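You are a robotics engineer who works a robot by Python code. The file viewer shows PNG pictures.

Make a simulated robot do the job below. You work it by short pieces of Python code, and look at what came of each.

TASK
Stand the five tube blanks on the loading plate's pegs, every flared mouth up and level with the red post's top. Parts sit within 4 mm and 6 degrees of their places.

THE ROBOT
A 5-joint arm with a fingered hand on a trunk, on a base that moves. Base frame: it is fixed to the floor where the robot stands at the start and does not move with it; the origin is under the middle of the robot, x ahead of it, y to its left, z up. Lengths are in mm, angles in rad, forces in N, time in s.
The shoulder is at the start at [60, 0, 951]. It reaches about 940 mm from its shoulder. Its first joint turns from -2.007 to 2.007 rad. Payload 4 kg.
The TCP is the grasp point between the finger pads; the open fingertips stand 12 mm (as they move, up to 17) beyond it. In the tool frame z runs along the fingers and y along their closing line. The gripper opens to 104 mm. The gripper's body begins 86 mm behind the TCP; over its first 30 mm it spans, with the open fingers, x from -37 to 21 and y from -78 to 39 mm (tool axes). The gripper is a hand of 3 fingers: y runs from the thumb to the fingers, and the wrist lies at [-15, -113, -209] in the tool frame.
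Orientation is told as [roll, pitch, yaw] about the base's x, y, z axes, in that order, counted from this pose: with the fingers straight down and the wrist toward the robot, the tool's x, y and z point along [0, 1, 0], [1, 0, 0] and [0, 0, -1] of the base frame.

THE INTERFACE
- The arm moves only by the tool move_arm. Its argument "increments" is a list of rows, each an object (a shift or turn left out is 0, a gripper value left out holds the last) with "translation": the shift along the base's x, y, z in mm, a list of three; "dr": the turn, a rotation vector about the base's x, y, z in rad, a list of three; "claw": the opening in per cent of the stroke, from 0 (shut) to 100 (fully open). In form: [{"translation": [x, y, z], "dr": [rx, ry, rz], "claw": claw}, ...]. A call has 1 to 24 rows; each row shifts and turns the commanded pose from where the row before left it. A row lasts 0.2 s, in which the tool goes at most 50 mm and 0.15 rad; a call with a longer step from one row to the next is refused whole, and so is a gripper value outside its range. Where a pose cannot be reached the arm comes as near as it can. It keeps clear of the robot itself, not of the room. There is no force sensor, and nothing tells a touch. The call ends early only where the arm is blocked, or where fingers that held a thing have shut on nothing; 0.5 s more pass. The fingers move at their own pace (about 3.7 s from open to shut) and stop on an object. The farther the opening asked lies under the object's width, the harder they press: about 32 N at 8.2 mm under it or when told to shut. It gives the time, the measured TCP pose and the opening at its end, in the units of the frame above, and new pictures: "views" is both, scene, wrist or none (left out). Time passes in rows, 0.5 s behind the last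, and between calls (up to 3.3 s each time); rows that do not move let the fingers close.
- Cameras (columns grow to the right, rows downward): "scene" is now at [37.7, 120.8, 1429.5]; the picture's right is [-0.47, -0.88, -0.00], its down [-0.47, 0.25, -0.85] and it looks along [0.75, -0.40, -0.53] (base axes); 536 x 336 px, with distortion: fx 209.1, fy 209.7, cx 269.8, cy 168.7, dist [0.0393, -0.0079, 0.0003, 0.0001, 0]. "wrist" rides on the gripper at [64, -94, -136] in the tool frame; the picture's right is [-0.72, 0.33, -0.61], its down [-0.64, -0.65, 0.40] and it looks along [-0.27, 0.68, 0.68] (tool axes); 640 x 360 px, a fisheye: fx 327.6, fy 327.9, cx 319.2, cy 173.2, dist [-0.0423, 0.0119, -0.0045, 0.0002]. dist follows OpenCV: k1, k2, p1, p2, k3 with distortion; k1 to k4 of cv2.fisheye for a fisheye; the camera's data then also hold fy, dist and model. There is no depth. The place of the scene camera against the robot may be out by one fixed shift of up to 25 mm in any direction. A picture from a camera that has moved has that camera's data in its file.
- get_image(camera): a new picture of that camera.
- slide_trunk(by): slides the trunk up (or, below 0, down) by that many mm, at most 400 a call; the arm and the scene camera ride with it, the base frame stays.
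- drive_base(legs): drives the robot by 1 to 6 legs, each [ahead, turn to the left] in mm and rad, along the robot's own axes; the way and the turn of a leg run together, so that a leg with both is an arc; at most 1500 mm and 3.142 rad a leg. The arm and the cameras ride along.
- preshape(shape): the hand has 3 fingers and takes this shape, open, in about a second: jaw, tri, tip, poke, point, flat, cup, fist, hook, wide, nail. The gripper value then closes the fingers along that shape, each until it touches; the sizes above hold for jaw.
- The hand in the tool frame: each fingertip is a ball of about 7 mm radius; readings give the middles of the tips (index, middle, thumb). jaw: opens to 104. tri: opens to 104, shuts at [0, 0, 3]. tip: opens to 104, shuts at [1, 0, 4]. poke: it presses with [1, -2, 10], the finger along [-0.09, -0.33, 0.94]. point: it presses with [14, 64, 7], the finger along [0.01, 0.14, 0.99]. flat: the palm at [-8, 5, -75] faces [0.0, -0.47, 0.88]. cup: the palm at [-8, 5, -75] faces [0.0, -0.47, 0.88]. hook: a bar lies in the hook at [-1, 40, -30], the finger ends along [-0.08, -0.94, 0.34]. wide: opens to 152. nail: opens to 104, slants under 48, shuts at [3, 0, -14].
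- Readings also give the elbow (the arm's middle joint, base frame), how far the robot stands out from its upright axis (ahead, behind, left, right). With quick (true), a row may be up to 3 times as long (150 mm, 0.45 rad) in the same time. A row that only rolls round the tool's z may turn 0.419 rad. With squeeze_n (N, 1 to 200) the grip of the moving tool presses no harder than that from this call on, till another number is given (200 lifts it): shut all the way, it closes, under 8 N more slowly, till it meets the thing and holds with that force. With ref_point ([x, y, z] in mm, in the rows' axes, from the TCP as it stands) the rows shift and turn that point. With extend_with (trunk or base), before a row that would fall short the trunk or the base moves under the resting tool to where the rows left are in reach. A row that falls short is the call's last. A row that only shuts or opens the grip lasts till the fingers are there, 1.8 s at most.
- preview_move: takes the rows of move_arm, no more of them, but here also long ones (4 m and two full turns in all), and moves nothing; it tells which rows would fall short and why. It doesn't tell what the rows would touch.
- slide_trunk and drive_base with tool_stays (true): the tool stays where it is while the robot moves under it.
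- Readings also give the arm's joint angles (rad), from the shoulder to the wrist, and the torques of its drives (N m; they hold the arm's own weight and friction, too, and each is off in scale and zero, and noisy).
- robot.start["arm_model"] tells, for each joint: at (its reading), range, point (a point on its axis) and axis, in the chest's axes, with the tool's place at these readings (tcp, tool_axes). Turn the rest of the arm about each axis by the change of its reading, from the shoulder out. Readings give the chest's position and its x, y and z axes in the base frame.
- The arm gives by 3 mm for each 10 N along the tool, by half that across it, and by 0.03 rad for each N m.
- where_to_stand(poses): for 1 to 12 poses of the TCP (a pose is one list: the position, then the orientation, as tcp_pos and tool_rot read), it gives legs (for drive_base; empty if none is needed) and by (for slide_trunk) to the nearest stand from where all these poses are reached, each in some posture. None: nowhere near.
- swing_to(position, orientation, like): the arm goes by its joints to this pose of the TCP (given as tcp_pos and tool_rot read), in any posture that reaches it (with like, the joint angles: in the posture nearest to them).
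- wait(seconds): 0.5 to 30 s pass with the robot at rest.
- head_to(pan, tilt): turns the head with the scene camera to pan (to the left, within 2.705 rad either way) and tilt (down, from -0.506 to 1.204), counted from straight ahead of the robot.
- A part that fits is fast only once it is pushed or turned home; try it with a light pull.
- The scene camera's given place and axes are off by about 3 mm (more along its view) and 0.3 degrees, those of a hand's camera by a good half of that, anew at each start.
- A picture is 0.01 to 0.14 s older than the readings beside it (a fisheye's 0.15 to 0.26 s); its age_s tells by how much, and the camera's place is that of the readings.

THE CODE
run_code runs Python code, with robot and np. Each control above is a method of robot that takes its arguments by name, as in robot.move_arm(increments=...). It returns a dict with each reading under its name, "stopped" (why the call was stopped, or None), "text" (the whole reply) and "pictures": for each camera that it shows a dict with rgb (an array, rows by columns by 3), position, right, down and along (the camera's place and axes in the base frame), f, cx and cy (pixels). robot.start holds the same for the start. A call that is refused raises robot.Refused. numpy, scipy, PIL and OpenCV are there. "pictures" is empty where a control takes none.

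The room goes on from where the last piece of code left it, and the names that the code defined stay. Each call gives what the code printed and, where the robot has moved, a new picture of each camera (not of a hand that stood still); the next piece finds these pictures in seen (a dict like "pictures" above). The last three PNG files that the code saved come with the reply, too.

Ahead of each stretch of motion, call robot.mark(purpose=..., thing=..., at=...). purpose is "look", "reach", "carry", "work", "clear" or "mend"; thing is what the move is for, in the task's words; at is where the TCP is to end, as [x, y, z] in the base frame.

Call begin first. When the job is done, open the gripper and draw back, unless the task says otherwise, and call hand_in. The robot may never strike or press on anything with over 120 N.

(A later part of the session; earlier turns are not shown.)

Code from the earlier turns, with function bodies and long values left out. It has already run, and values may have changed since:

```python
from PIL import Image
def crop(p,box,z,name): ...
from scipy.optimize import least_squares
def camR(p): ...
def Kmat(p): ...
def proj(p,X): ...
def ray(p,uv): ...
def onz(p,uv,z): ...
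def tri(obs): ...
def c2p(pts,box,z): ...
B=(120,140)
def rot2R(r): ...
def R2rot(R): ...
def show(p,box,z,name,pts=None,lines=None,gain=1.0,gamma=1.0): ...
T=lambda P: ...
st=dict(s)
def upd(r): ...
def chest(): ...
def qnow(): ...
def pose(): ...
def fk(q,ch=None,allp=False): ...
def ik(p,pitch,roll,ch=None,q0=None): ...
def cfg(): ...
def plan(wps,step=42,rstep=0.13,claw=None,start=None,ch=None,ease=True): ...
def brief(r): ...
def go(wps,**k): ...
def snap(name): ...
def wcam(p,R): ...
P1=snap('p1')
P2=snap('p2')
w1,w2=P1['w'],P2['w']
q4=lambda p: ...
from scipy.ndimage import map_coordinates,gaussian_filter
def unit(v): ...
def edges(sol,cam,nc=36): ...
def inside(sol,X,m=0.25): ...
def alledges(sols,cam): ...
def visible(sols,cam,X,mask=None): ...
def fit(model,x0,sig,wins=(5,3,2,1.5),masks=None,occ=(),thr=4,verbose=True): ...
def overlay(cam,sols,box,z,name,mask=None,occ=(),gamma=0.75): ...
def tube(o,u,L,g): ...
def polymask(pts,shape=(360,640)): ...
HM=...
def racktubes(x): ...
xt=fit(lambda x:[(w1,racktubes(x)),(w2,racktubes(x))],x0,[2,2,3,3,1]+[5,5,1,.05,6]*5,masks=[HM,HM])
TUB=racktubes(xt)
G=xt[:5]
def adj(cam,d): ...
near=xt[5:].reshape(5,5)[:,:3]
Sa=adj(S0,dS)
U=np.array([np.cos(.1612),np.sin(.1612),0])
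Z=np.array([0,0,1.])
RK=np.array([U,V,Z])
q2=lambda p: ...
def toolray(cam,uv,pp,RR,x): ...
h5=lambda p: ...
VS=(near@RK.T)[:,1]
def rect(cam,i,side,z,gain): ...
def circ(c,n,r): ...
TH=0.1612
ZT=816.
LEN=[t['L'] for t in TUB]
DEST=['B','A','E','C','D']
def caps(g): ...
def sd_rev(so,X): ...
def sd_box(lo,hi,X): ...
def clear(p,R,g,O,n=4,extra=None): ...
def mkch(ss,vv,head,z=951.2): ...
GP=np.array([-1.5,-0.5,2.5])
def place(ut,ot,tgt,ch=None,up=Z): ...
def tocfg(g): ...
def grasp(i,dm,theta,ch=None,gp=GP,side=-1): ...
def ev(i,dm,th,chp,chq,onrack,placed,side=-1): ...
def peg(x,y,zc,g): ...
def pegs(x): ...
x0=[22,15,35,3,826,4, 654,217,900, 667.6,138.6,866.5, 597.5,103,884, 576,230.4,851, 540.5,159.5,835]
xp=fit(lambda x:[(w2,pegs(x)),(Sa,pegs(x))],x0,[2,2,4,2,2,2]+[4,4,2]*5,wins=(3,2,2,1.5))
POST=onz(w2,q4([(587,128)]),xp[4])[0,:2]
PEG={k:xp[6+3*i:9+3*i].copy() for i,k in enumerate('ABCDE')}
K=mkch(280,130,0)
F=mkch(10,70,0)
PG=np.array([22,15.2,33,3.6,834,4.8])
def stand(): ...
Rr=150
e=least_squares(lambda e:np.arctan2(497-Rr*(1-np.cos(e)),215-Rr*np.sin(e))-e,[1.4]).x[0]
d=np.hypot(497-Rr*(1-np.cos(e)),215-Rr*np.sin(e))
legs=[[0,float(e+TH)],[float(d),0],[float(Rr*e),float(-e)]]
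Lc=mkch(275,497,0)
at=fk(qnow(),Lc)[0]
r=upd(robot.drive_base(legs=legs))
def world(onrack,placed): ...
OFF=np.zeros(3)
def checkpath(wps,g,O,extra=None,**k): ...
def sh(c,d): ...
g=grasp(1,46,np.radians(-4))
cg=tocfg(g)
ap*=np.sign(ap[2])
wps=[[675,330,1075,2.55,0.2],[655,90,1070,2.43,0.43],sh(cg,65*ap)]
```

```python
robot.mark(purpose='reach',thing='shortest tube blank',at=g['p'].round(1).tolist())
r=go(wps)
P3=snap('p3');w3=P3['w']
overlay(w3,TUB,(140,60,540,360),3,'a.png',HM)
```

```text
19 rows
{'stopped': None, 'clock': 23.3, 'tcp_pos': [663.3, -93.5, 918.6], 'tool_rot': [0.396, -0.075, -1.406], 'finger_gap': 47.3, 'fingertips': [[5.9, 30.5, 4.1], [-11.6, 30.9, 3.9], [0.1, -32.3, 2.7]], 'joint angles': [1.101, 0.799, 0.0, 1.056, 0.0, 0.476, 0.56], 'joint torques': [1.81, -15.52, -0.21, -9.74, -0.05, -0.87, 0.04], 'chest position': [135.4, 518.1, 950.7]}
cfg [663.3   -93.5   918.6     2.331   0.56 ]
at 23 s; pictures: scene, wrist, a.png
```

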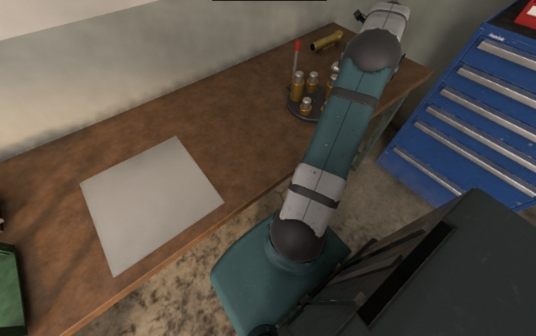

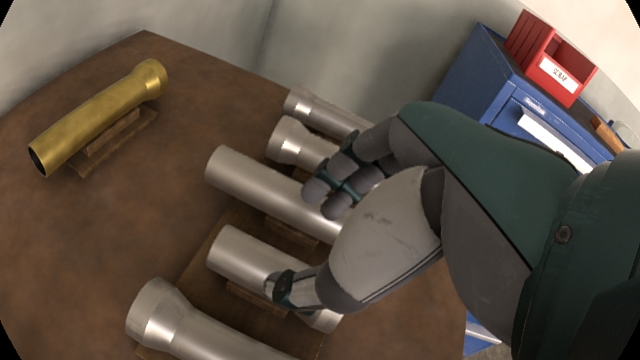

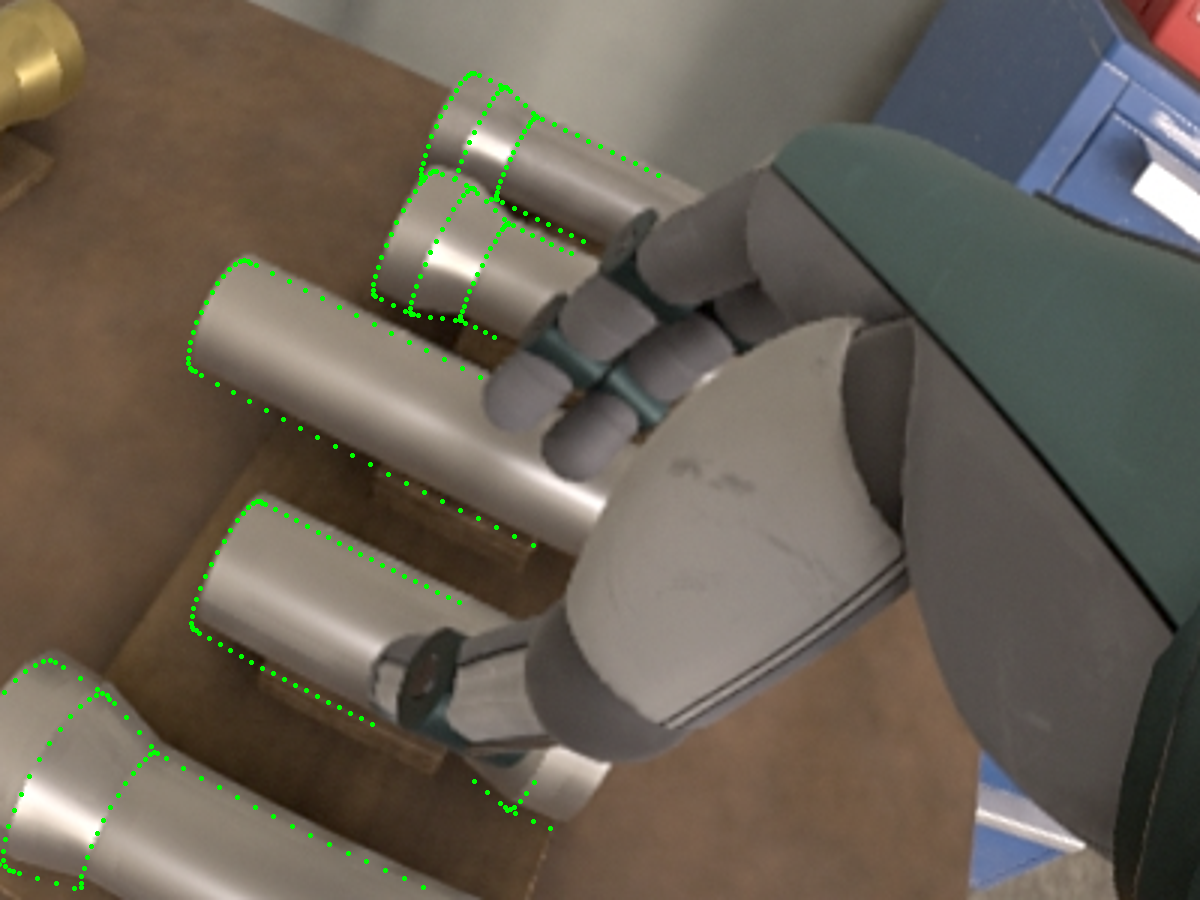

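```python
def wadj(P,he,dp=None):
    "hand-eye correction in the tool frame, plus a pose noise term in the base frame"
    R=P['pose'][1];d=np.r_[R@he[:3],R@he[3:6]]
    if dp is not None: d=d+dp
    return adj(P['w'],d)
HM=polymask([(297,195),(312,163),(350,125),(410,95),(640,140),(640,360),(490,360),(440,262),(360,316),(280,318),(258,290),(270,266),(320,258),(325,225)])
PP=[P1,P2,P3]
def m(x): 
    tb=racktubes(x[:30]);return [(wadj(P,x[30:36],x[36+6*i:42+6*i]),tb) for i,P in enumerate(PP)]
xj=fit(m,np.r_[xt,np.zeros(24)],[2,2,3,3,1]+[5,5,5,.05,6]*5+[1.5]*3+[.003]*3+([.4]*3+[.0012]*3)*3,wins=(4,2,1.5),masks=[HM]*3)
print(xj[:5]);print(xj[5:30].reshape(5,5));print(xj[30:].reshape(-1,6)*[1,1,1,1000,1000,1000])
HE=xj[30:36]
c3=wadj(P3,HE);pp3,R3=P3['pose']
tips=np.array(P3['tips'])@R3.T+pp3
show(c3,(250,160,370,320),7,'a.png',lines=[circ(t,unit(t-c3['position']),7) for t in tips],gamma=0.7)
```

```text
n [715, 269, 348] rms 0.233
[17.948 23.398 13.687 15.846  2.772]
[[ 591.569  -40.146  850.337    0.16   132.754]
 [ 616.49  -106.5    850.526    0.159   98.85 ]
 [ 605.89  -178.743  850.749    0.16   164.49 ]
 [ 636.603 -244.257  850.8      0.159  114.9  ]
 [ 628.02  -316.405  850.665    0.162  148.924]]
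[[-0.673 -0.346 -0.272 -0.634 -4.197  2.287]
 [-0.053 -0.087  0.047 -0.859  0.336  0.102]
 [ 0.126 -0.017 -0.218  0.275 -0.407  0.839]
 [-0.04   0.178  0.166  0.809 -0.013 -0.896]]
at 23 s; pictures: a.png
```

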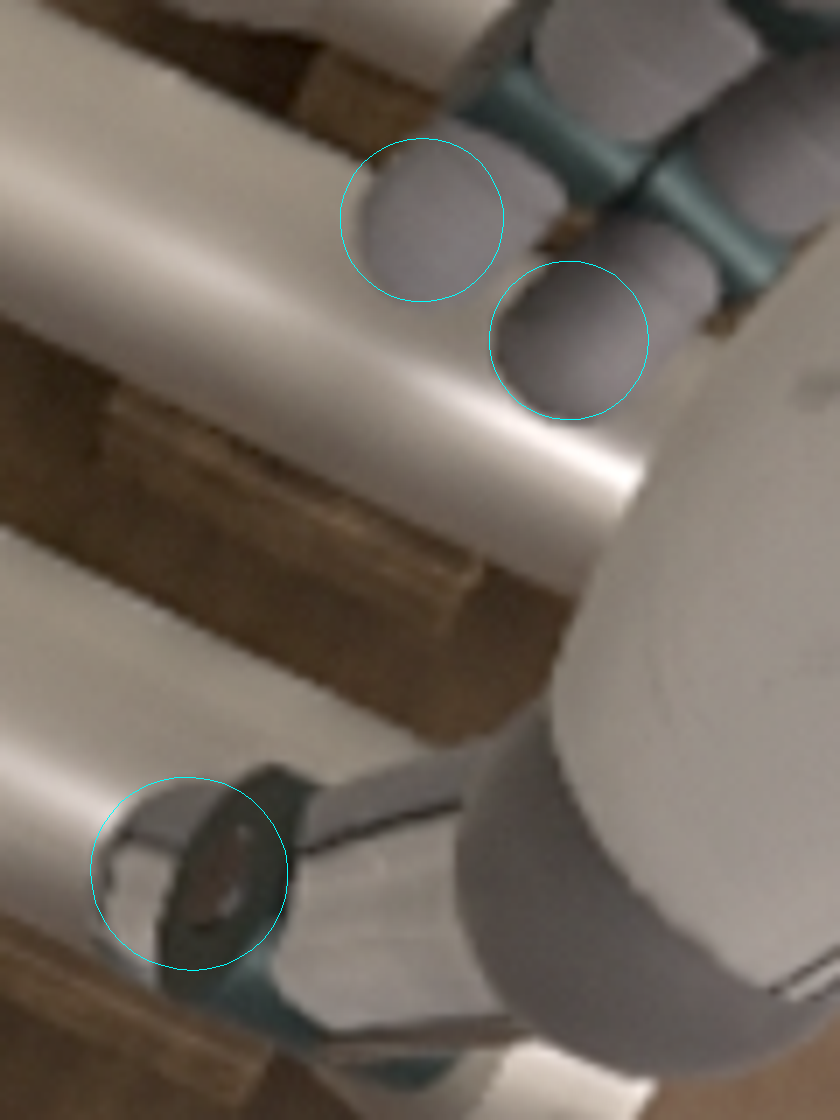

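```python
def fit(model,x0,sig,wins=(5,3,2,1.5),masks=None,occ=(),thr=4,verbose=True,extra=None,xinit=None):
    x0=np.array(x0,float);x=x0.copy() if xinit is None else np.array(xinit,float);sig=np.array(sig,float)
    for win in wins:
        data=[]
        for i,(cam,sols) in enumerate(model(x)):
            X,Tn=alledges(sols,cam);vis=visible(list(sols)+list(occ),cam,X,None if masks is None else masks[i])
            uv=proj(cam,X);t=proj(cam,X+0.1*Tn)-uv;t/=np.linalg.norm(t,axis=1)[:,None];n=np.c_[-t[:,1],t[:,0]]
            im=gaussian_filter(cam['rgb'].astype(float),(0.5,0.5,0))
            off=np.arange(-win,win+.01,0.1);g=np.zeros((len(X),len(off),3))
            for dt in(-1,0,1):
                for sg in(1,-1):
                    Pp=uv[:,None]+n[:,None]*(off+sg*.6)[None,:,None]+dt*t[:,None]*0.8
                    for ch in range(3): g[...,ch]+=sg*map_coordinates(im[...,ch],[Pp[...,1],Pp[...,0]],order=3,mode='nearest')/3
            g=np.linalg.norm(g,axis=2);j=g.argmax(1);gm=g.max(1)
            ok=vis&(j>0)&(j<len(off)-1)&(gm>thr)
            data.append((ok,(uv+n*off[j][:,None])[ok],n[ok],np.minimum(1,gm[ok]/20)))
        def res(x):
            out=[]
            for (cam,sols),(ok,tg,n,w) in zip(model(x),data):
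                out.append(((proj(cam,alledges(sols,cam)[0][ok])-tg)*n).sum(1)*w if ok.any() else np.zeros(0))
            r=np.concatenate(out);r=np.sign(r)*np.sqrt(0.25*np.log1p((r/0.5)**2))
            return np.r_[(x-x0)/sig*0.5,r,extra(x) if extra else []]
        rr=least_squares(res,x,x_scale=sig,max_nfev=15);x=rr.x
    fit.sd=0.5*np.sqrt(np.diag(np.linalg.inv(rr.jac.T@rr.jac)))
    if verbose: print('n',[int(d[0].sum()) for d in data],'rms',np.sqrt(np.mean(rr.fun[len(x):]**2)).round(3))
    return x
tipobs=c2p([(436,222),(574,345),(190,884)],(250,160),7)
tipres=lambda he:(proj(wadj(P3,he),tips)-tipobs).ravel()*0.5/0.7
xj=fit(m,np.r_[xt,np.zeros(24)],[2,2,3,3,1]+[5,5,5,.05,6]*5+[1.5]*3+[.003]*3+([.4]*3+[.0012]*3)*3,wins=(2,1.5),masks=[HM]*3,extra=lambda x:tipres(x[30:36]),xinit=xj)
print(xj[:5]);print(xj[5:30].reshape(5,5));print(xj[30:].reshape(-1,6)*[1,1,1,1000,1000,1000],tipres(xj[30:36]))
HE=xj[30:36];TUB=racktubes(xj[:30]);G=xj[:5];LEN=[t['L'] for t in TUB];OFF=(xj[5:30].reshape(5,5)[:,:3]-near).mean(0);print(OFF)
g=grasp(1,46,np.radians(-4));cg=tocfg(g);print(cg)
checkpath([sh(cg,30*ap),cg],47,world(range(5),[]))
```

```text
n [715, 269, 347] rms 0.235
[17.937 23.382 13.68  15.844  2.772]
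[[ 592.059  -40.241  849.809    0.159  132.684]
 [ 616.95  -106.559  850.012    0.159   98.8  ]
 [ 606.346 -178.746  850.201    0.159  164.41 ]
 [ 637.038 -244.243  850.227    0.159  114.854]
 [ 628.427 -316.342  850.089    0.161  148.881]]
[[-0.438  0.191  0.444 -0.622 -4.071  2.311]
 [-0.026 -0.136  0.111 -0.944  0.235 -0.034]
 [ 0.197 -0.227 -0.195 -0.14  -0.653  0.587]
 [-0.153  0.437  0.096  1.168  0.157 -0.902]] [-0.924  0.113  0.054 -0.113  0.453 -0.355]
[-0.566 -2.319 -0.376]
[662.828 -99.506 852.925   2.336   0.564]
(5.4, 'T3', 'middle', [663.0, -100.0, 853.0])
(6.1, 'T2', 'index', [663.0, -100.0, 853.0])
(7.3, 'T1', 'thumb', [663.0, -100.0, 853.0])
(9.5, 'cr2', 'middle', [663.0, -100.0, 853.0])
(15.1, 'cr3', 'middle', [663.0, -100.0, 853.0])
at 23 s; pictures: none, as the robot has not moved
```

```python
robot.mark(purpose='reach',thing='shortest tube blank',at=g['p'].round(1).tolist())
r=go([sh(cg,32*ap),cg],step=20)
P4=snap('p4')
def shifted(sols,d): return [dict(so,o=so['o']+d) for so in sols]
c=wadj(P4,HE);d=fit(lambda d:[(c,shifted(TUB,d))],np.zeros(3),[3,3,3],wins=(4,2),masks=[HM]);print('shift',d)
p,R=P4['pose'];t=TUB[1];print('grip pt in tool',R.T@(t['o']+d+t['u']*(t['L']-46)-p),R.T@t['u'])
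overlay(c,shifted(TUB,d),(140,60,540,360),3,'a.png',HM)
```

```text
5 rows
{'stopped': None, 'clock': 24.6, 'tcp_pos': [662.6, -98.5, 854.2], 'tool_rot': [0.4, -0.066, -1.416], 'finger_gap': 47.3, 'fingertips': [[5.9, 30.5, 4.1], [-11.6, 30.9, 3.9], [0.1, -32.3, 2.7]], 'joint angles': [1.107, 0.88, 0.0, 1.101, 0.0, 0.358, 0.569], 'joint torques': [1.8, -15.84, -0.34, -9.95, -0.02, -0.84, 0.05], 'chest position': [135.6, 518.0, 950.7]}
cfg [662.6   -98.5   854.2     2.339   0.569]
n [338] rms 0.291
shift [-0.034 -0.133 -3.861]
grip pt in tool [-3.52   0.327  7.294] [-0.921  0.004 -0.389]
at 25 s; pictures: scene, wrist, a.png
```

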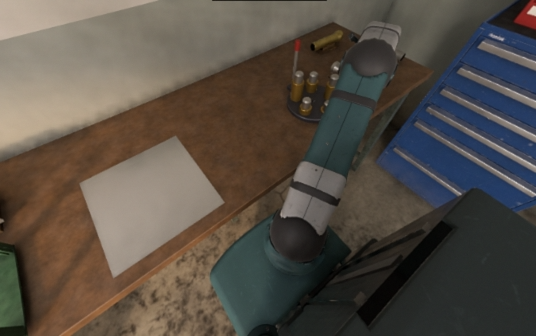

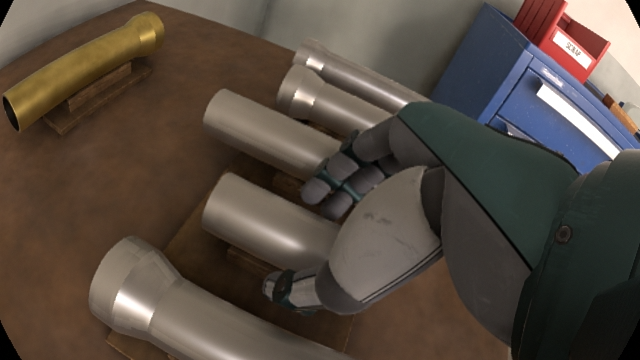

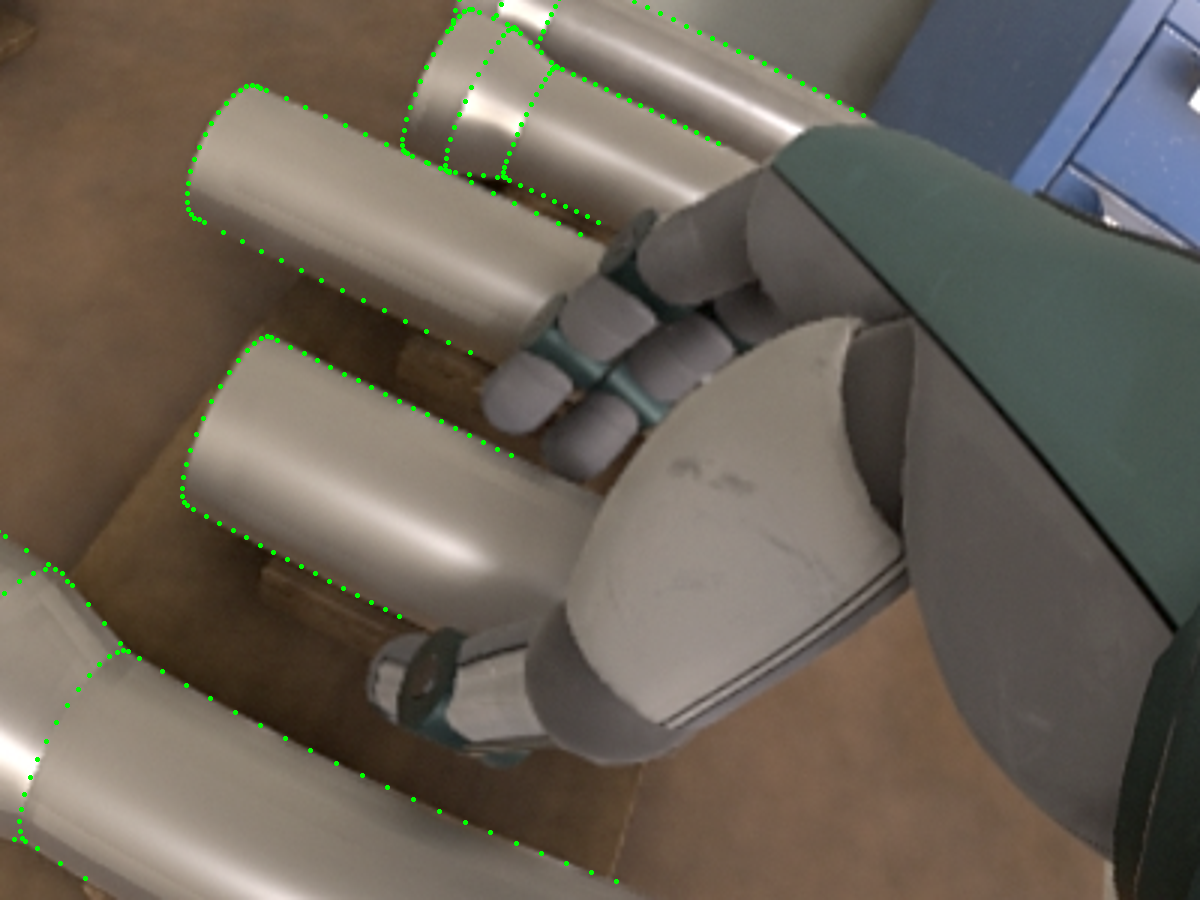

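```python
w=robot.get_image(camera='wrist');print(w.keys(),w['text'])
for nm,c in(('old',P4['w']),('seen',seen['wrist']),('new',w['pictures']['wrist'])):
    P=dict(P4,w=c);cc=wadj(P,HE);d=fit(lambda d:[(cc,shifted(TUB,d))],np.zeros(3),[3,3,3],wins=(5,3,2),masks=[HM]);print(nm,c['position'],c['along'],c['age_s'],'shift',d)
import os;print(os.listdir('.'))
```

```text
dict_keys(['stopped', 'text', 'taken', 'pictures']) taken
n [338] rms 0.29
old [651.4   3.7 996.5] [ 0.13  -0.72  -0.682] 0.195 shift [-0.032 -0.13  -3.866]
n [328] rms 0.283
seen [651.4   3.7 996.5] [ 0.13  -0.72  -0.682] 0.195 shift [-0.031 -0.134 -3.86 ]
n [337] rms 0.289
new [651.4   3.7 996.5] [ 0.13  -0.72  -0.682] 0.195 shift [-0.024 -0.136 -3.872]
['now.json', '.link', '.new', 'a.png', '.mark', 'c.png', '.shown', 'printed.txt', 'pics', 'b.png']
at 25 s; pictures: none, as the robot has not moved
```

```python
r=upd(robot.wait(seconds=0.5));brief(r)
P4=snap('p4')
c=wadj(P4,HE);d=fit(lambda d:[(c,shifted(TUB,d))],np.zeros(3),[3,3,3],wins=(5,3,2),masks=[HM]);print('shift',d)
p,R=P4['pose'];t=TUB[1];print('grip pt in tool',R.T@(t['o']+d+t['u']*(t['L']-46)-p),R.T@t['u'])
print(sorted(os.listdir('pics')))
```

```text
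{'stopped': None, 'clock': 25.1, 'tcp_pos': [662.4, -98.7, 854.5], 'tool_rot': [0.4, -0.066, -1.416], 'finger_gap': 47.3, 'fingertips': [[5.9, 30.5, 4.1], [-11.6, 30.9, 3.9], [0.1, -32.3, 2.7]], 'joint angles': [1.107, 0.878, 0.0, 1.101, 0.0, 0.358, 0.567], 'joint torques': [1.23, -16.08, -0.14, -9.64, -0.01, -0.8, 0.08], 'chest position': [135.6, 517.9, 950.7]}
n [326] rms 0.29
shift [-0.177 -0.497 -0.614]
grip pt in tool [-2.35   0.692  4.608] [-0.921  0.004 -0.389]
['000_scene.json', '000_scene.png', '000_wrist.json', '000_wrist.png', '001_scene.json', '001_scene.png', '001_wrist.json', '001_wrist.png', '003_scene.json', '003_scene.png', '003_wrist.json', '003_wrist.png', '005_wrist.json', '005_wrist.png', '006_scene.json', '006_scene.png', '007_scene.json', '007_scene.png', '007_wrist.json', '007_wrist.png', '009_wrist.json', '009_wrist.png', '010_scene.json', '010_scene.png', '011_scene.json', '011_scene.png', '011_wrist.json', '011_wrist.png', '012_scene.json', '012_scene.png', '013_scene.json', '013_scene.png', '013_wrist.json', '013_wrist.png', '015_scene.json', '015_scene.png', '015_wrist.json', '015_wrist.png', '016_scene.json', '016_scene.png', '017_scene.json', '017_scene.png', '017_wrist.json', '017_wrist.png', '018_scene.json', '018_scene.png', '019_scene.json', '019_scene.png', '019_wrist.json', '019_wrist.png', '021_wrist.json', '021_wrist.png', '022_scene.json', '022_scene.png', '023_scene.json', '023_scene.png', '023_wrist.json', '023_wrist.png', '025_wrist.json', '025_wrist.png', '026_scene.json', '026_scene.png', '027_scene.json', '027_scene.png', '027_wrist.json', '027_wrist.png', '028_wrist.json', '028_wrist.png', '030_wrist.json', '030_wrist.png', '031_scene.json', '031_scene.png']
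at 25 s; pictures: scene, wrist
```

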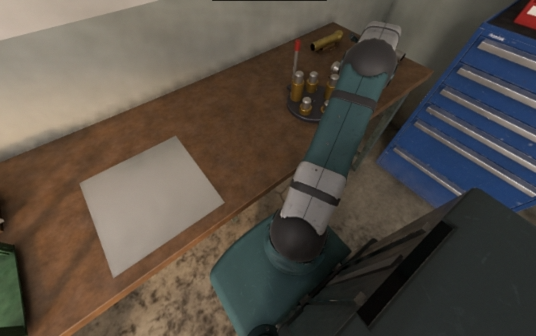

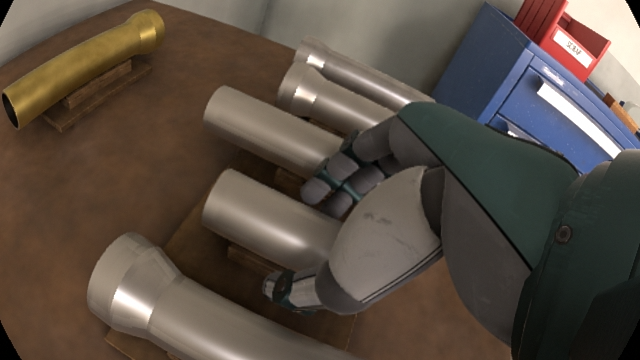

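```python
ZERO={'translation':[0,0,0]}
def go(wps,settle=2,tail=(),**k):
    rows,_=plan(wps,**{a:b for a,b in k.items() if a!='squeeze_n'})
    rows=rows+list(tail)+[dict(ZERO) for _ in range(settle)]
    ex={'squeeze_n':k['squeeze_n']} if 'squeeze_n' in k else {}
    for i in range(0,len(rows),24):
        r=upd(robot.move_arm(increments=rows[i:i+24],**ex))
        if r['stopped']: print(r['text']);break
    print(len(rows),'rows');brief(r);print('cfg',cfg());return r
def nudge(dp): return sh(cfg(),dp)
e=R@(np.array([-2.35,0.692,4.608])-GP);print(e)
r=go([nudge(e)],tail=[dict(ZERO),{'claw':0}],settle=2);print(r['text'])
P5=snap('p5')
def held(x,P,L,circs=(0,2,3,4,5)):
    "x: tube axis point (y,z at tool x=0), slopes, and distance of the plain end; sign in SG"
    p,R=P['pose'];u=unit([1,x[2],x[3]])*SG;o=np.array([0,x[0],x[1]])-u*x[4]
    t=tube(p+R@o,R@u,L,G);t['circ']=[t['circ'][k] for k in circs];t['ut']=u;t['ot']=o;return t
SG=-1
c=wadj(P5,HE)
xh=fit(lambda x:[(c,[held(x,P5,LEN[1],(2,3,4,5))])],[0,3,0,0.42,51],[3,3,.05,.1,3],wins=(5,3,2),masks=[HM]);print(xh,fit.sd)
overlay(c,[held(xh,P5,LEN[1])],(140,100,440,330),4,'a.png',HM)
```

```text
[ 0.244 -1.317 -2.189]
5 rows
{'stopped': None, 'clock': 27.9, 'tcp_pos': [661.2, -101.9, 850.3], 'tool_rot': [0.394, -0.066, -1.413], 'finger_gap': 11.5, 'fingertips': [[4.1, 0.2, -2.1], [-9.5, 4.5, 1.2], [-1.8, -6.7, -1.0]], 'joint angles': [1.108, 0.89, 0.0, 1.087, 0.0, 0.363, 0.564], 'joint torques': [-0.62, -16.71, -0.16, -9.67, -0.04, -0.42, 0.17], 'chest position': [136.4, 517.0, 950.8]}
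cfg [ 661.2   -101.9    850.3      2.34     0.564]
clock: 27.9
tcp_pos: [661.2, -101.9, 850.3]
tool_rot: [0.394, -0.066, -1.413]
finger_gap: 11.5
shape: jaw
fingertips: [[4.1, 0.2, -2.1], [-9.5, 4.5, 1.2], [-1.8, -6.7, -1.0]]
joint angles: [1.108, 0.89, 0.0, 1.087, 0.0, 0.363, 0.564]
joint torques: [-0.62, -16.71, -0.16, -9.67, -0.04, -0.42, 0.17]
elbow: [357.7, 287.4, 1134.3]
joints allow a turn about the tool's z of: [0.0, 0.0]
trunk travel left (down, up): [-464.0, 526.0]
robot x, y, heading: [133.6, 514.5, 0.134]
stands out: [455.0, 286.0, 326.0, 734.0]
chest position: [136.4, 517.0, 950.8]
chest axes: [[0.9908, 0.1352, 0.0], [-0.1352, 0.9908, 0.0007], [0.0001, -0.0007, 1.0]]
head pan, tilt: [-0.648, 1.0]
n [5] rms 0.089
[-0.26   3.284  0.003  0.418 49.954] [1.879 2.494 0.046 0.074 0.856]
at 28 s; pictures: scene, wrist, a.png
```

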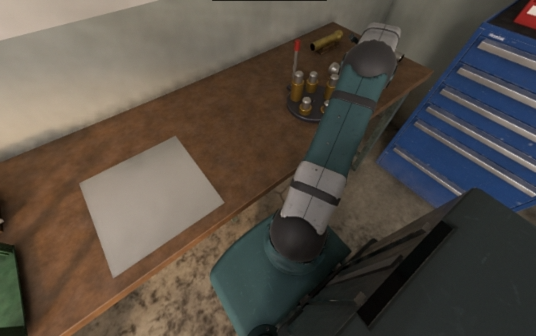

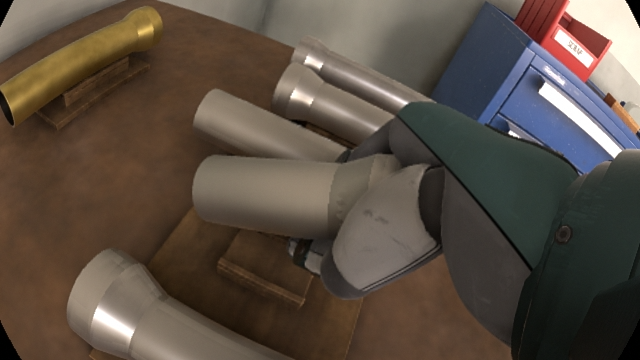

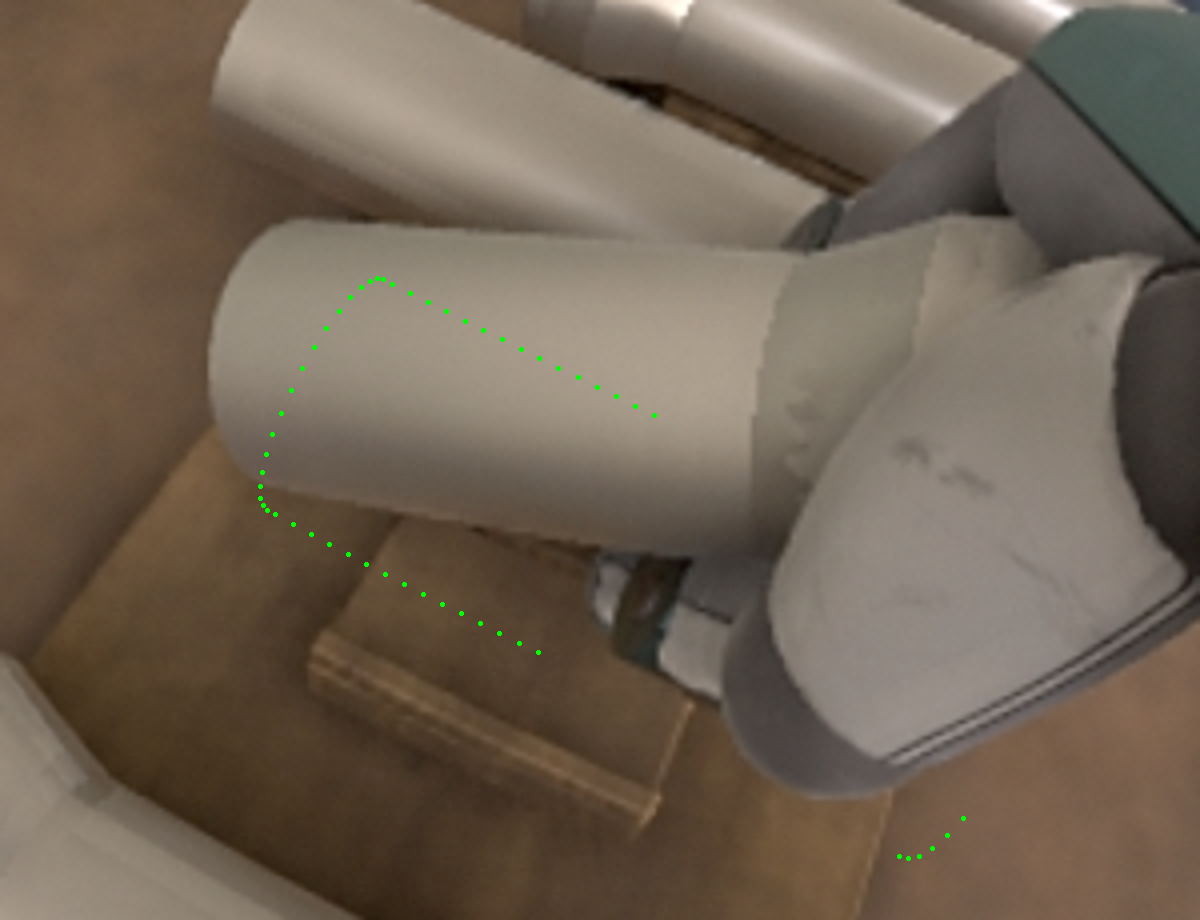

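```python
c=wadj(P5,HE)
HM5=HM|polymask([(185,180),(210,150),(400,150),(340,300),(280,270),(280,238),(200,226)])
oth=[TUB[i] for i in(0,2,3,4)]
for d0 in([0,0,0],[2,5,0]):
    d=fit(lambda d:[(c,shifted(oth,d))],d0,[5,5,5],wins=(10,6,3,2),masks=[HM5]);print('shift',d)
overlay(c,shifted(oth,d),(0,0,480,360),3,'a.png',HM5)
A=P4['w']['rgb'][0:150,0:180].astype(int);Bq=P5['w']['rgb'][0:150,0:180].astype(int)
print(proj(wadj(P4,HE),[[905,-30,850],[925,-200,850]]),proj(c,[[905,-30,850],[925,-200,850]]))
HM6=polymask([(328,250),(345,215),(385,170),(395,150),(390,120),(410,95),(640,140),(640,360),(490,360),(440,262),(360,305),(315,290),(315,255)])
xh=fit(lambda x:[(c,[held(x,P5,LEN[1],(2,3,4,5))])],[0,-42,0,0.9,68],[10,10,.3,.3,10],wins=(20,15,10,6,3,2),masks=[HM6]);print(xh,fit.sd)
overlay(c,[held(xh,P5,LEN[1])],(140,100,440,330),4,'b.png',HM6)
t=held(xh,P5,LEN[1]);print(t['ot'],t['ut'],RK@t['o'],RK@t['u'])
Image.fromarray(np.hstack([A,Bq]).astype(np.uint8)).resize((1440,600)).save('c.png')
```

```text
n [248] rms 0.39
shift [-1.908  9.965 -0.548]
n [250] rms 0.394
shift [-1.881  9.973 -0.534]
[[  5.969 104.067]
 [142.891  26.287]] [[  1.99  100.879]
 [141.562  22.705]]
n [52] rms 0.327
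[  3.854 -43.283  -0.13    1.077  67.795] [0.573 0.953 0.015 0.025 0.409]
[45.94  -2.122  6.214] [-0.678  0.088 -0.73 ] [ 681.088 -203.954  862.032] [-0.906 -0.058  0.419]
at 28 s; pictures: a.png, b.png, c.png
```

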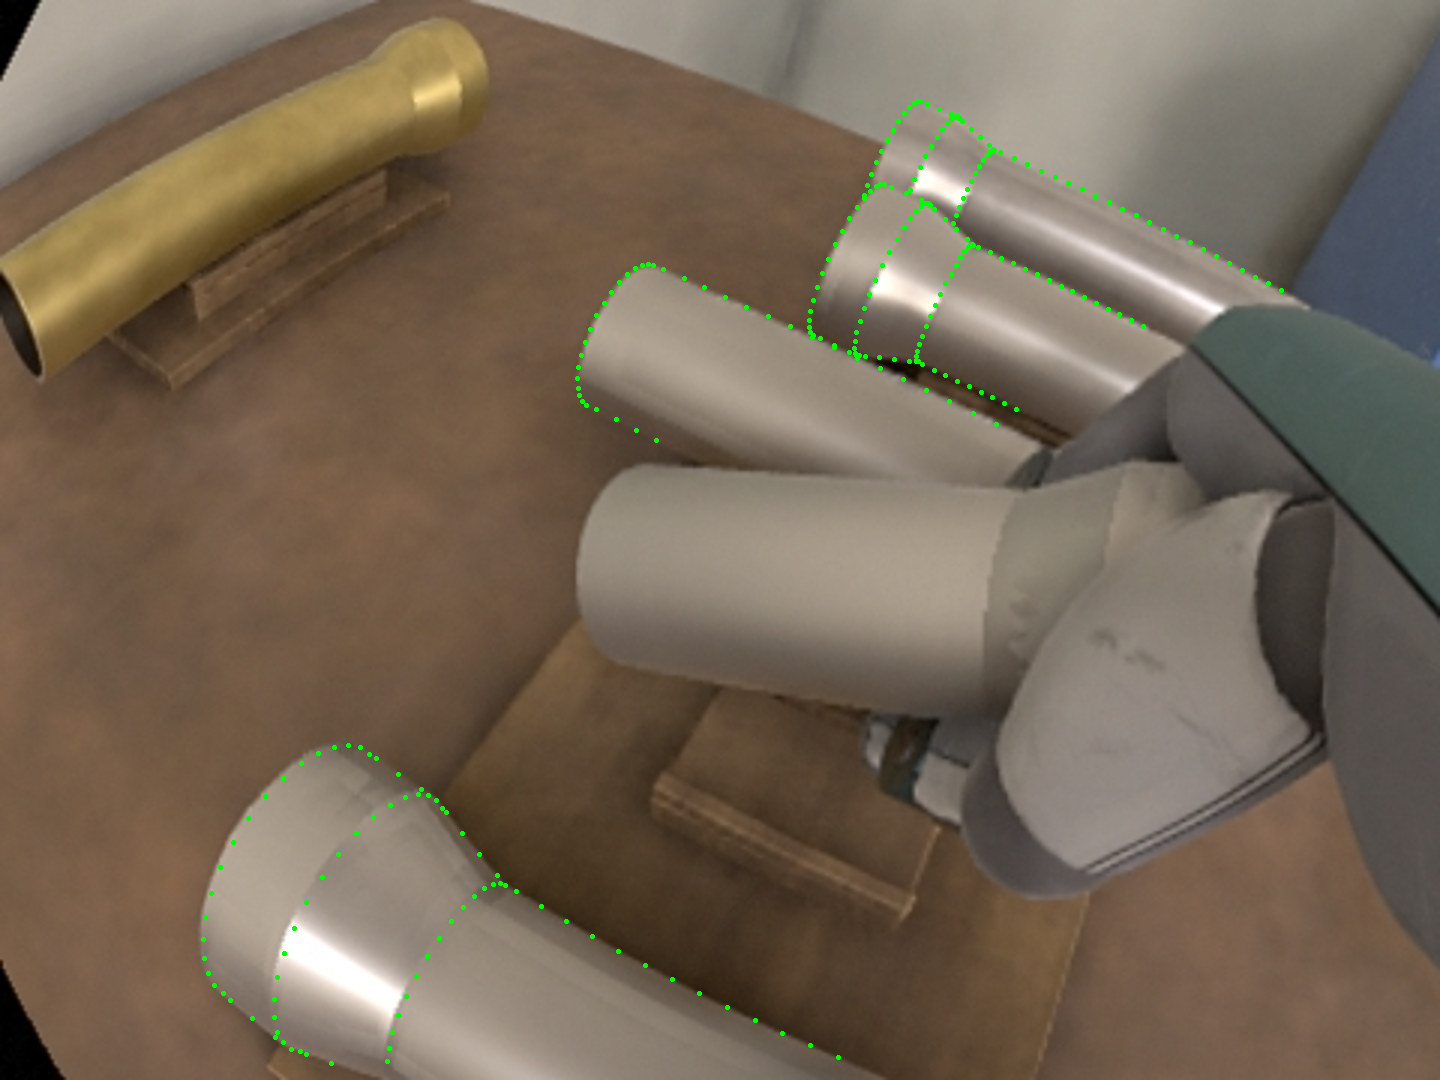

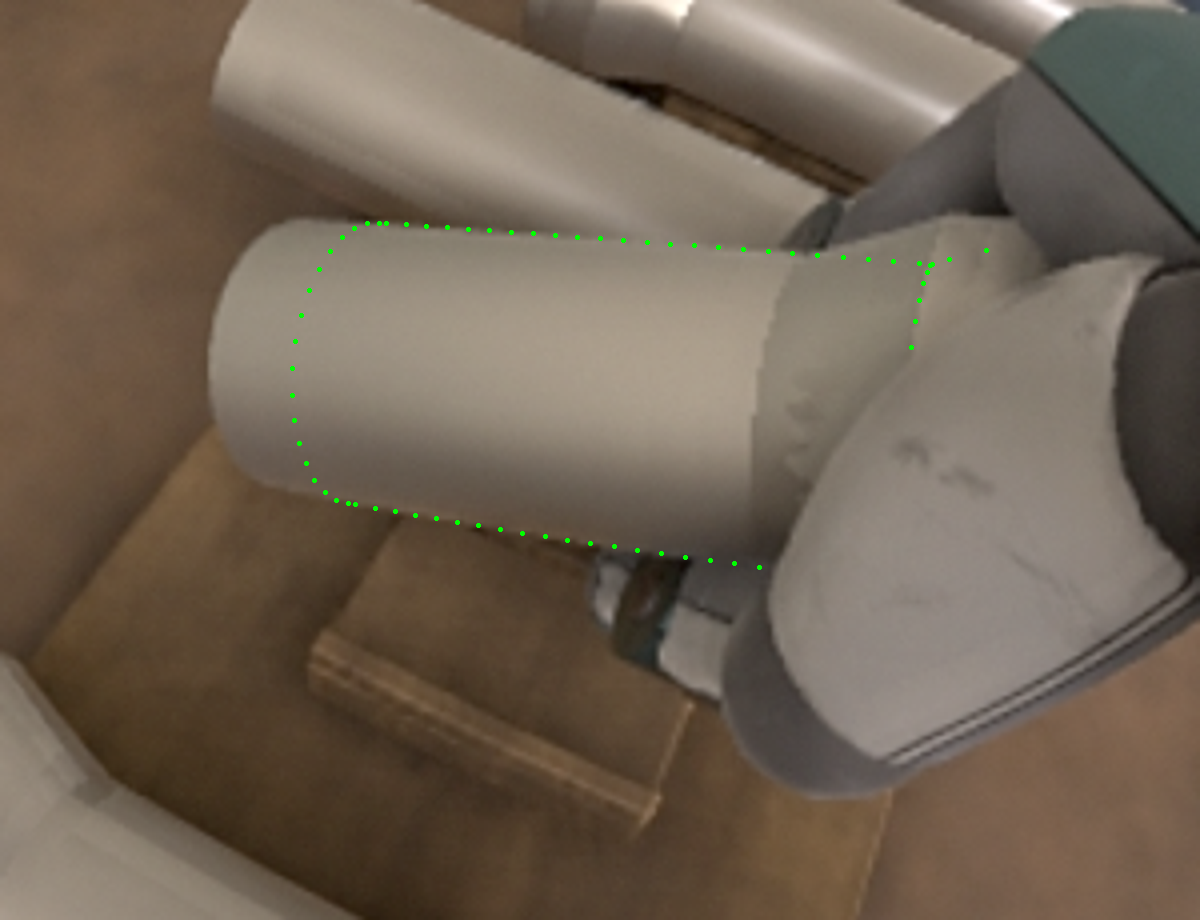

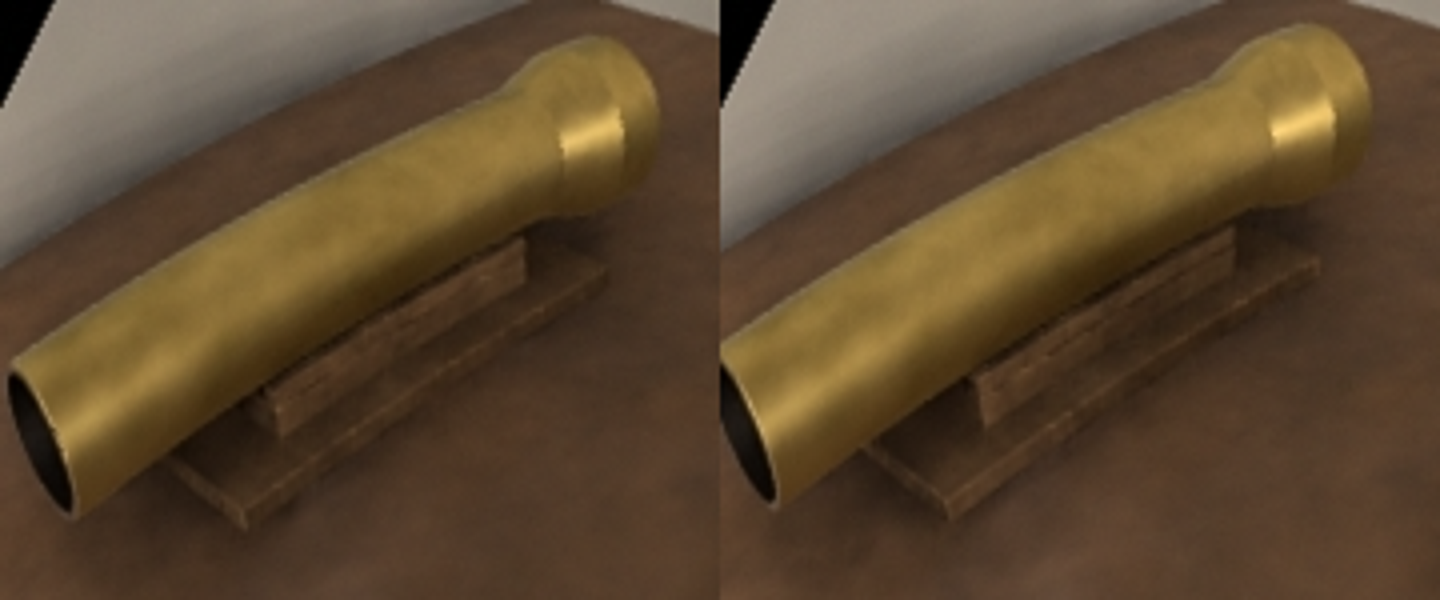

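```python
xh=fit(lambda x:[(c,[held(x,P5,LEN[1],(2,3,4,5))])],[3,-43,-0.1,1.07,80],[10,10,.3,.3,10],wins=(8,5,3,2),masks=[HM6]);print(xh,fit.sd)
overlay(c,[held(xh,P5,LEN[1])],(140,100,440,330),4,'b.png',HM6)
t=held(xh,P5,LEN[1]);print(t['ot'],t['ut'],'mouth',t['ot']+t['ut']*LEN[1],RK@t['o'],RK@t['u'])
tt=tube(t['ot'],t['ut'],LEN[1],G)
print('tips',sd_rev(tt,np.array(st['fingertips']))-7)
C,N=caps(0);dd=sd_rev(tt,C[:,:3])-C[:,3];N=np.array(N)
for n in('index','middle','thumb','palm'):
    j=np.where(N==n)[0];k=j[dd[j].argmin()];print(n,dd[k],C[k],(C[k,:3]-t['ot'])@t['ut'])
show(c,(270,110,450,310),5,'a.png',gamma=0.55)
```

```text
n [89] rms 0.22
[  2.051 -46.187  -0.064   1.186  83.208] [0.347 0.533 0.006 0.008 0.222]
[53.585 -1.391 17.377] [-0.644  0.041 -0.764] mouth [-10.041   2.696 -58.098] [ 692.428 -205.208  854.724] [-0.888 -0.008  0.46 ]
tips [ 0.347 13.049  6.44 ]
index -5.866011484425293 [  7.9    27.486 -52.5    10.   ] 83.99517206154651
middle -5.037054855168742 [-13.167  31.405 -54.917  10.75 ] 99.57020128224457
thumb -3.240864802205352 [  3.    -23.472 -34.     10.   ] 70.91049459328455
palm -5.8303988200951 [  7.75   19.583 -78.333  15.167] 103.49926293038392
at 28 s; pictures: b.png, a.png
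```

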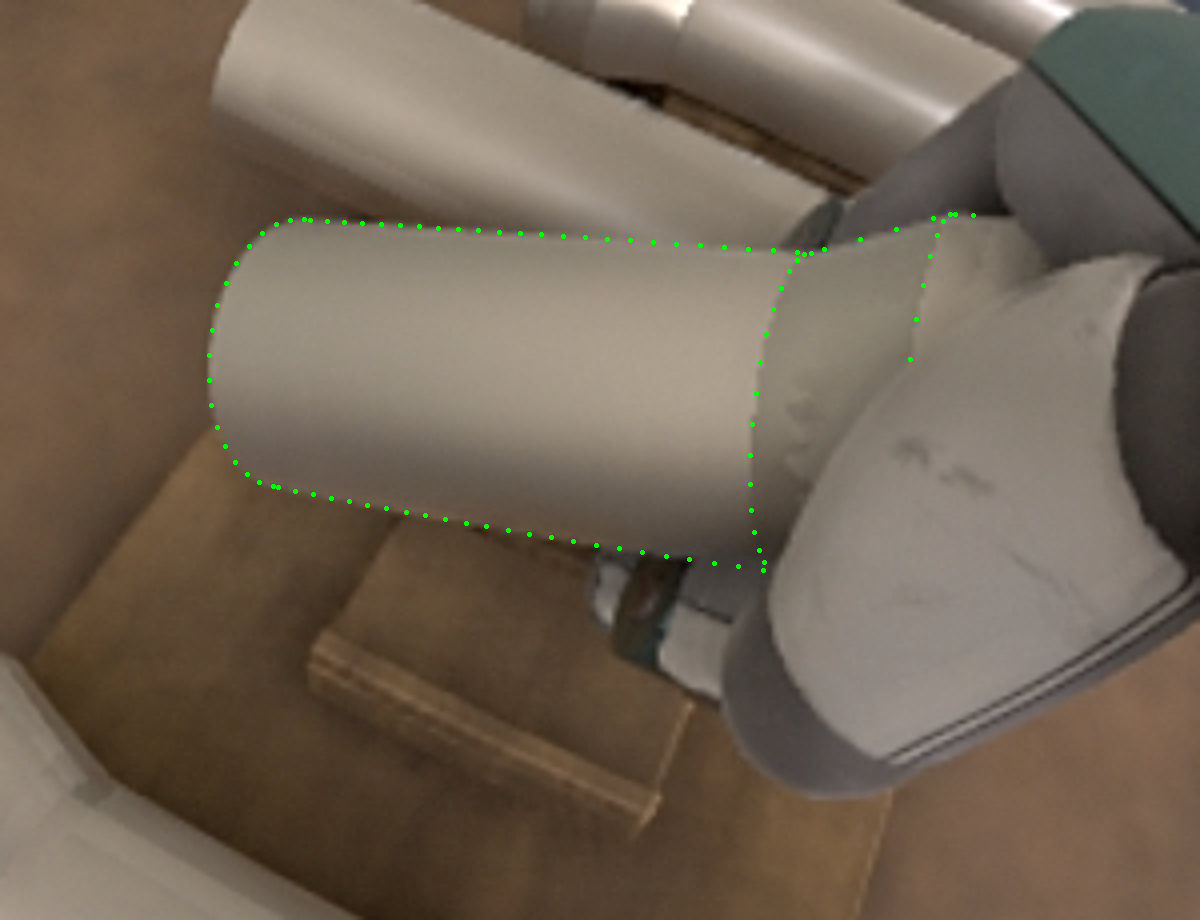

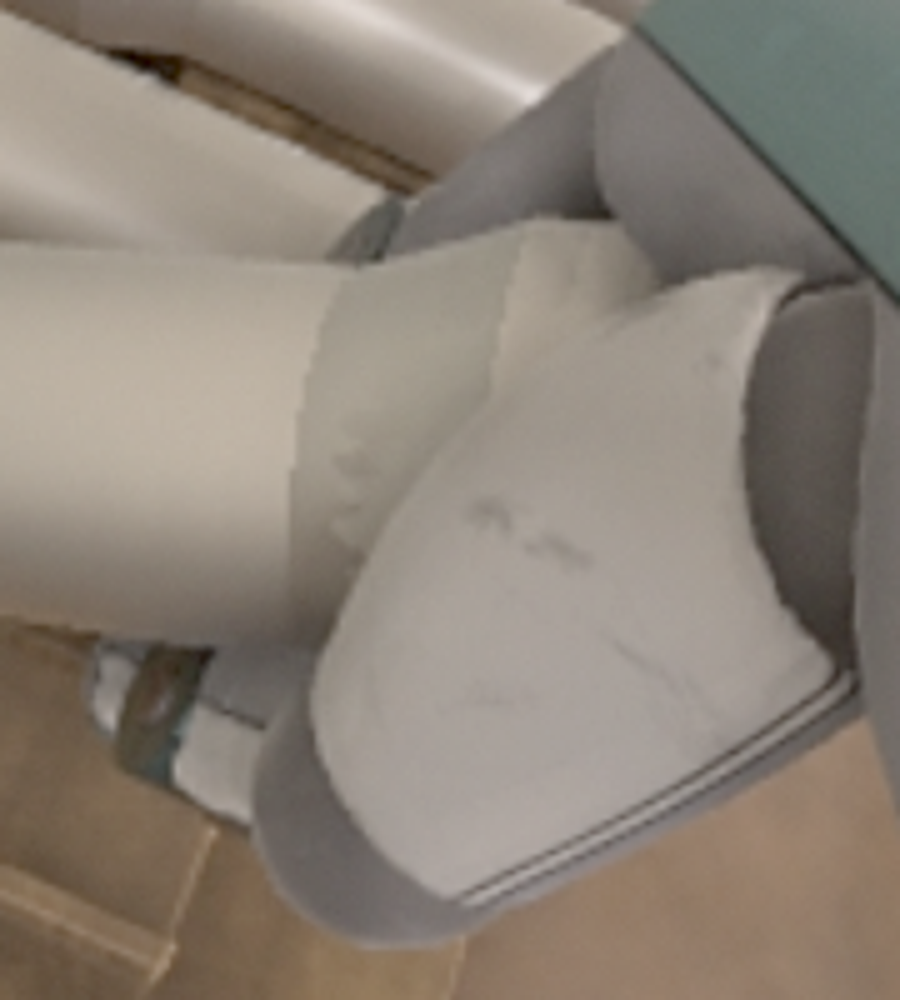

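```python
RSH=d.copy();RSH[2]=0
TUB=shifted(TUB,RSH);OFF=OFF+RSH
t=held(xh,P5,LEN[1]);h=place(t['ut'],t['ot'],PEG['A']);print(h['q'],tocfg(h),clear(h['p'],h['R'],60,world([0,2,3,4],[])))
robot.mark(purpose='carry',thing='shortest tube blank to the tallest peg',at=h['p'].round(1).tolist())
r=go([nudge([0,0,50])],step=12)
P6=snap('p6');c=wadj(P6,HE)
xh2=fit(lambda x:[(c,[held(x,P6,LEN[1],(2,3,4,5))])],xh,[10,10,.3,.3,10],wins=(8,5,3,2),masks=[HM6]);print(xh,xh2,fit.sd)
oth=[TUB[i] for i in(0,2,3,4)]
d=fit(lambda d:[(c,shifted(oth,d))],[0,0,0],[5,5,5],wins=(6,3,2),masks=[HM5]);print('shift',d)
```

```text
[ 0.734  0.135  2.02   0.041 -0.918] [656.73  188.291 952.841   2.195  -0.918] [(3.2, 'post', 'middle'), (26.9, 'A', 'index'), (58.4, 'B', 'index'), (68.1, 'C', 'thumb')]
8 rows
{'stopped': None, 'clock': 29.7, 'tcp_pos': [661.8, -100.9, 900.9], 'tool_rot': [0.394, -0.064, -1.415], 'finger_gap': 2.0, 'fingertips': [[5.1, -3.2, -1.2], [-10.3, -4.8, 0.1], [-1.1, -9.8, 0.9]], 'joint angles': [1.108, 0.836, 0.0, 1.037, 0.0, 0.469, 0.565], 'joint torques': [1.53, -16.44, -0.15, -10.44, -0.09, -1.08, 0.19], 'chest position': [136.4, 517.3, 950.9]}
cfg [ 661.8   -100.9    900.9      2.342    0.565]
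n [78] rms 0.245
[  2.051 -46.187  -0.064   1.186  83.208] [ -1.918 -47.042  -0.103   0.914  80.371] [0.361 0.522 0.006 0.009 0.21 ]
n [188] rms 0.397
shift [-1.132  1.539  0.561]
at 30 s; pictures: scene, wrist
```

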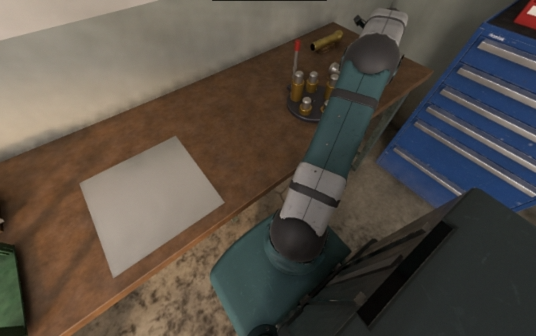

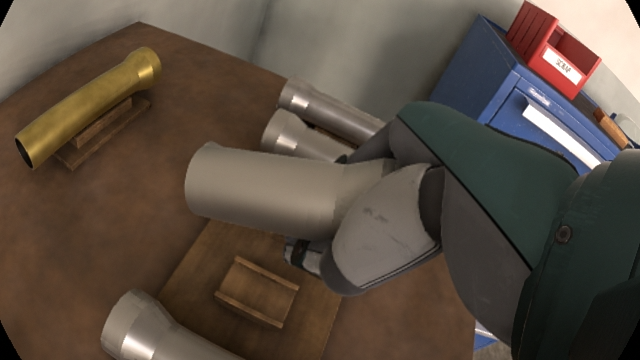

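```python
xh=xh2;t=held(xh,P6,LEN[1]);print(t['ot'],t['ut'],'mouth',t['ot']+t['ut']*LEN[1])
tt=tube(t['ot'],t['ut'],LEN[1],G);print('tips',sd_rev(tt,np.array(st['fingertips']))-7)
overlay(c,[t],(140,100,440,330),4,'b.png',HM6)
import json
def loadpic(n):
    j=json.load(open('pics/%s.json'%n));p={k:(np.array(v) if isinstance(v,list) else v) for k,v in j.items()};p['rgb']=np.array(Image.open('pics/%s.png'%n).convert('RGB'));return p
for n in('011_wrist','013_wrist','017_wrist'):
    p=loadpic(n);print({k:v for k,v in p.items() if k!='rgb'})
```

```text
[59.157 -7.999  7.022] [-0.736  0.076 -0.673] mouth [-13.565  -0.524 -59.44 ]
tips [ 5.492 16.823 11.607]
{'position': array([ 494.9,   37.7, 1151.9]), 'right': array([ 0.358, -0.753,  0.552]), 'down': array([-0.765, -0.575, -0.288]), 'along': array([ 0.535, -0.32 , -0.782]), 'f': 327.6, 'cx': 319.2, 'cy': 173.2, 'fy': 327.9, 'dist': array([-0.042,  0.012, -0.004,  0.   ]), 'model': 'fisheye', 'age_s': 0.206}
{'position': array([ 494.1,   39.2, 1152.6]), 'right': array([ 0.357, -0.754,  0.552]), 'down': array([-0.764, -0.575, -0.291]), 'along': array([ 0.537, -0.318, -0.781]), 'f': 327.6, 'cx': 319.2, 'cy': 173.2, 'fy': 327.9, 'dist': array([-0.042,  0.012, -0.004,  0.   ]), 'model': 'fisheye', 'age_s': 0.187}
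{'position': array([ 494.1,   39.1, 1152.7]), 'right': array([ 0.357, -0.754,  0.552]), 'down': array([-0.764, -0.575, -0.291]), 'along': array([ 0.537, -0.318, -0.781]), 'f': 327.6, 'cx': 319.2, 'cy': 173.2, 'fy': 327.9, 'dist': array([-0.042,  0.012, -0.004,  0.   ]), 'model': 'fisheye', 'age_s': 0.177}
at 30 s; pictures: b.png
```

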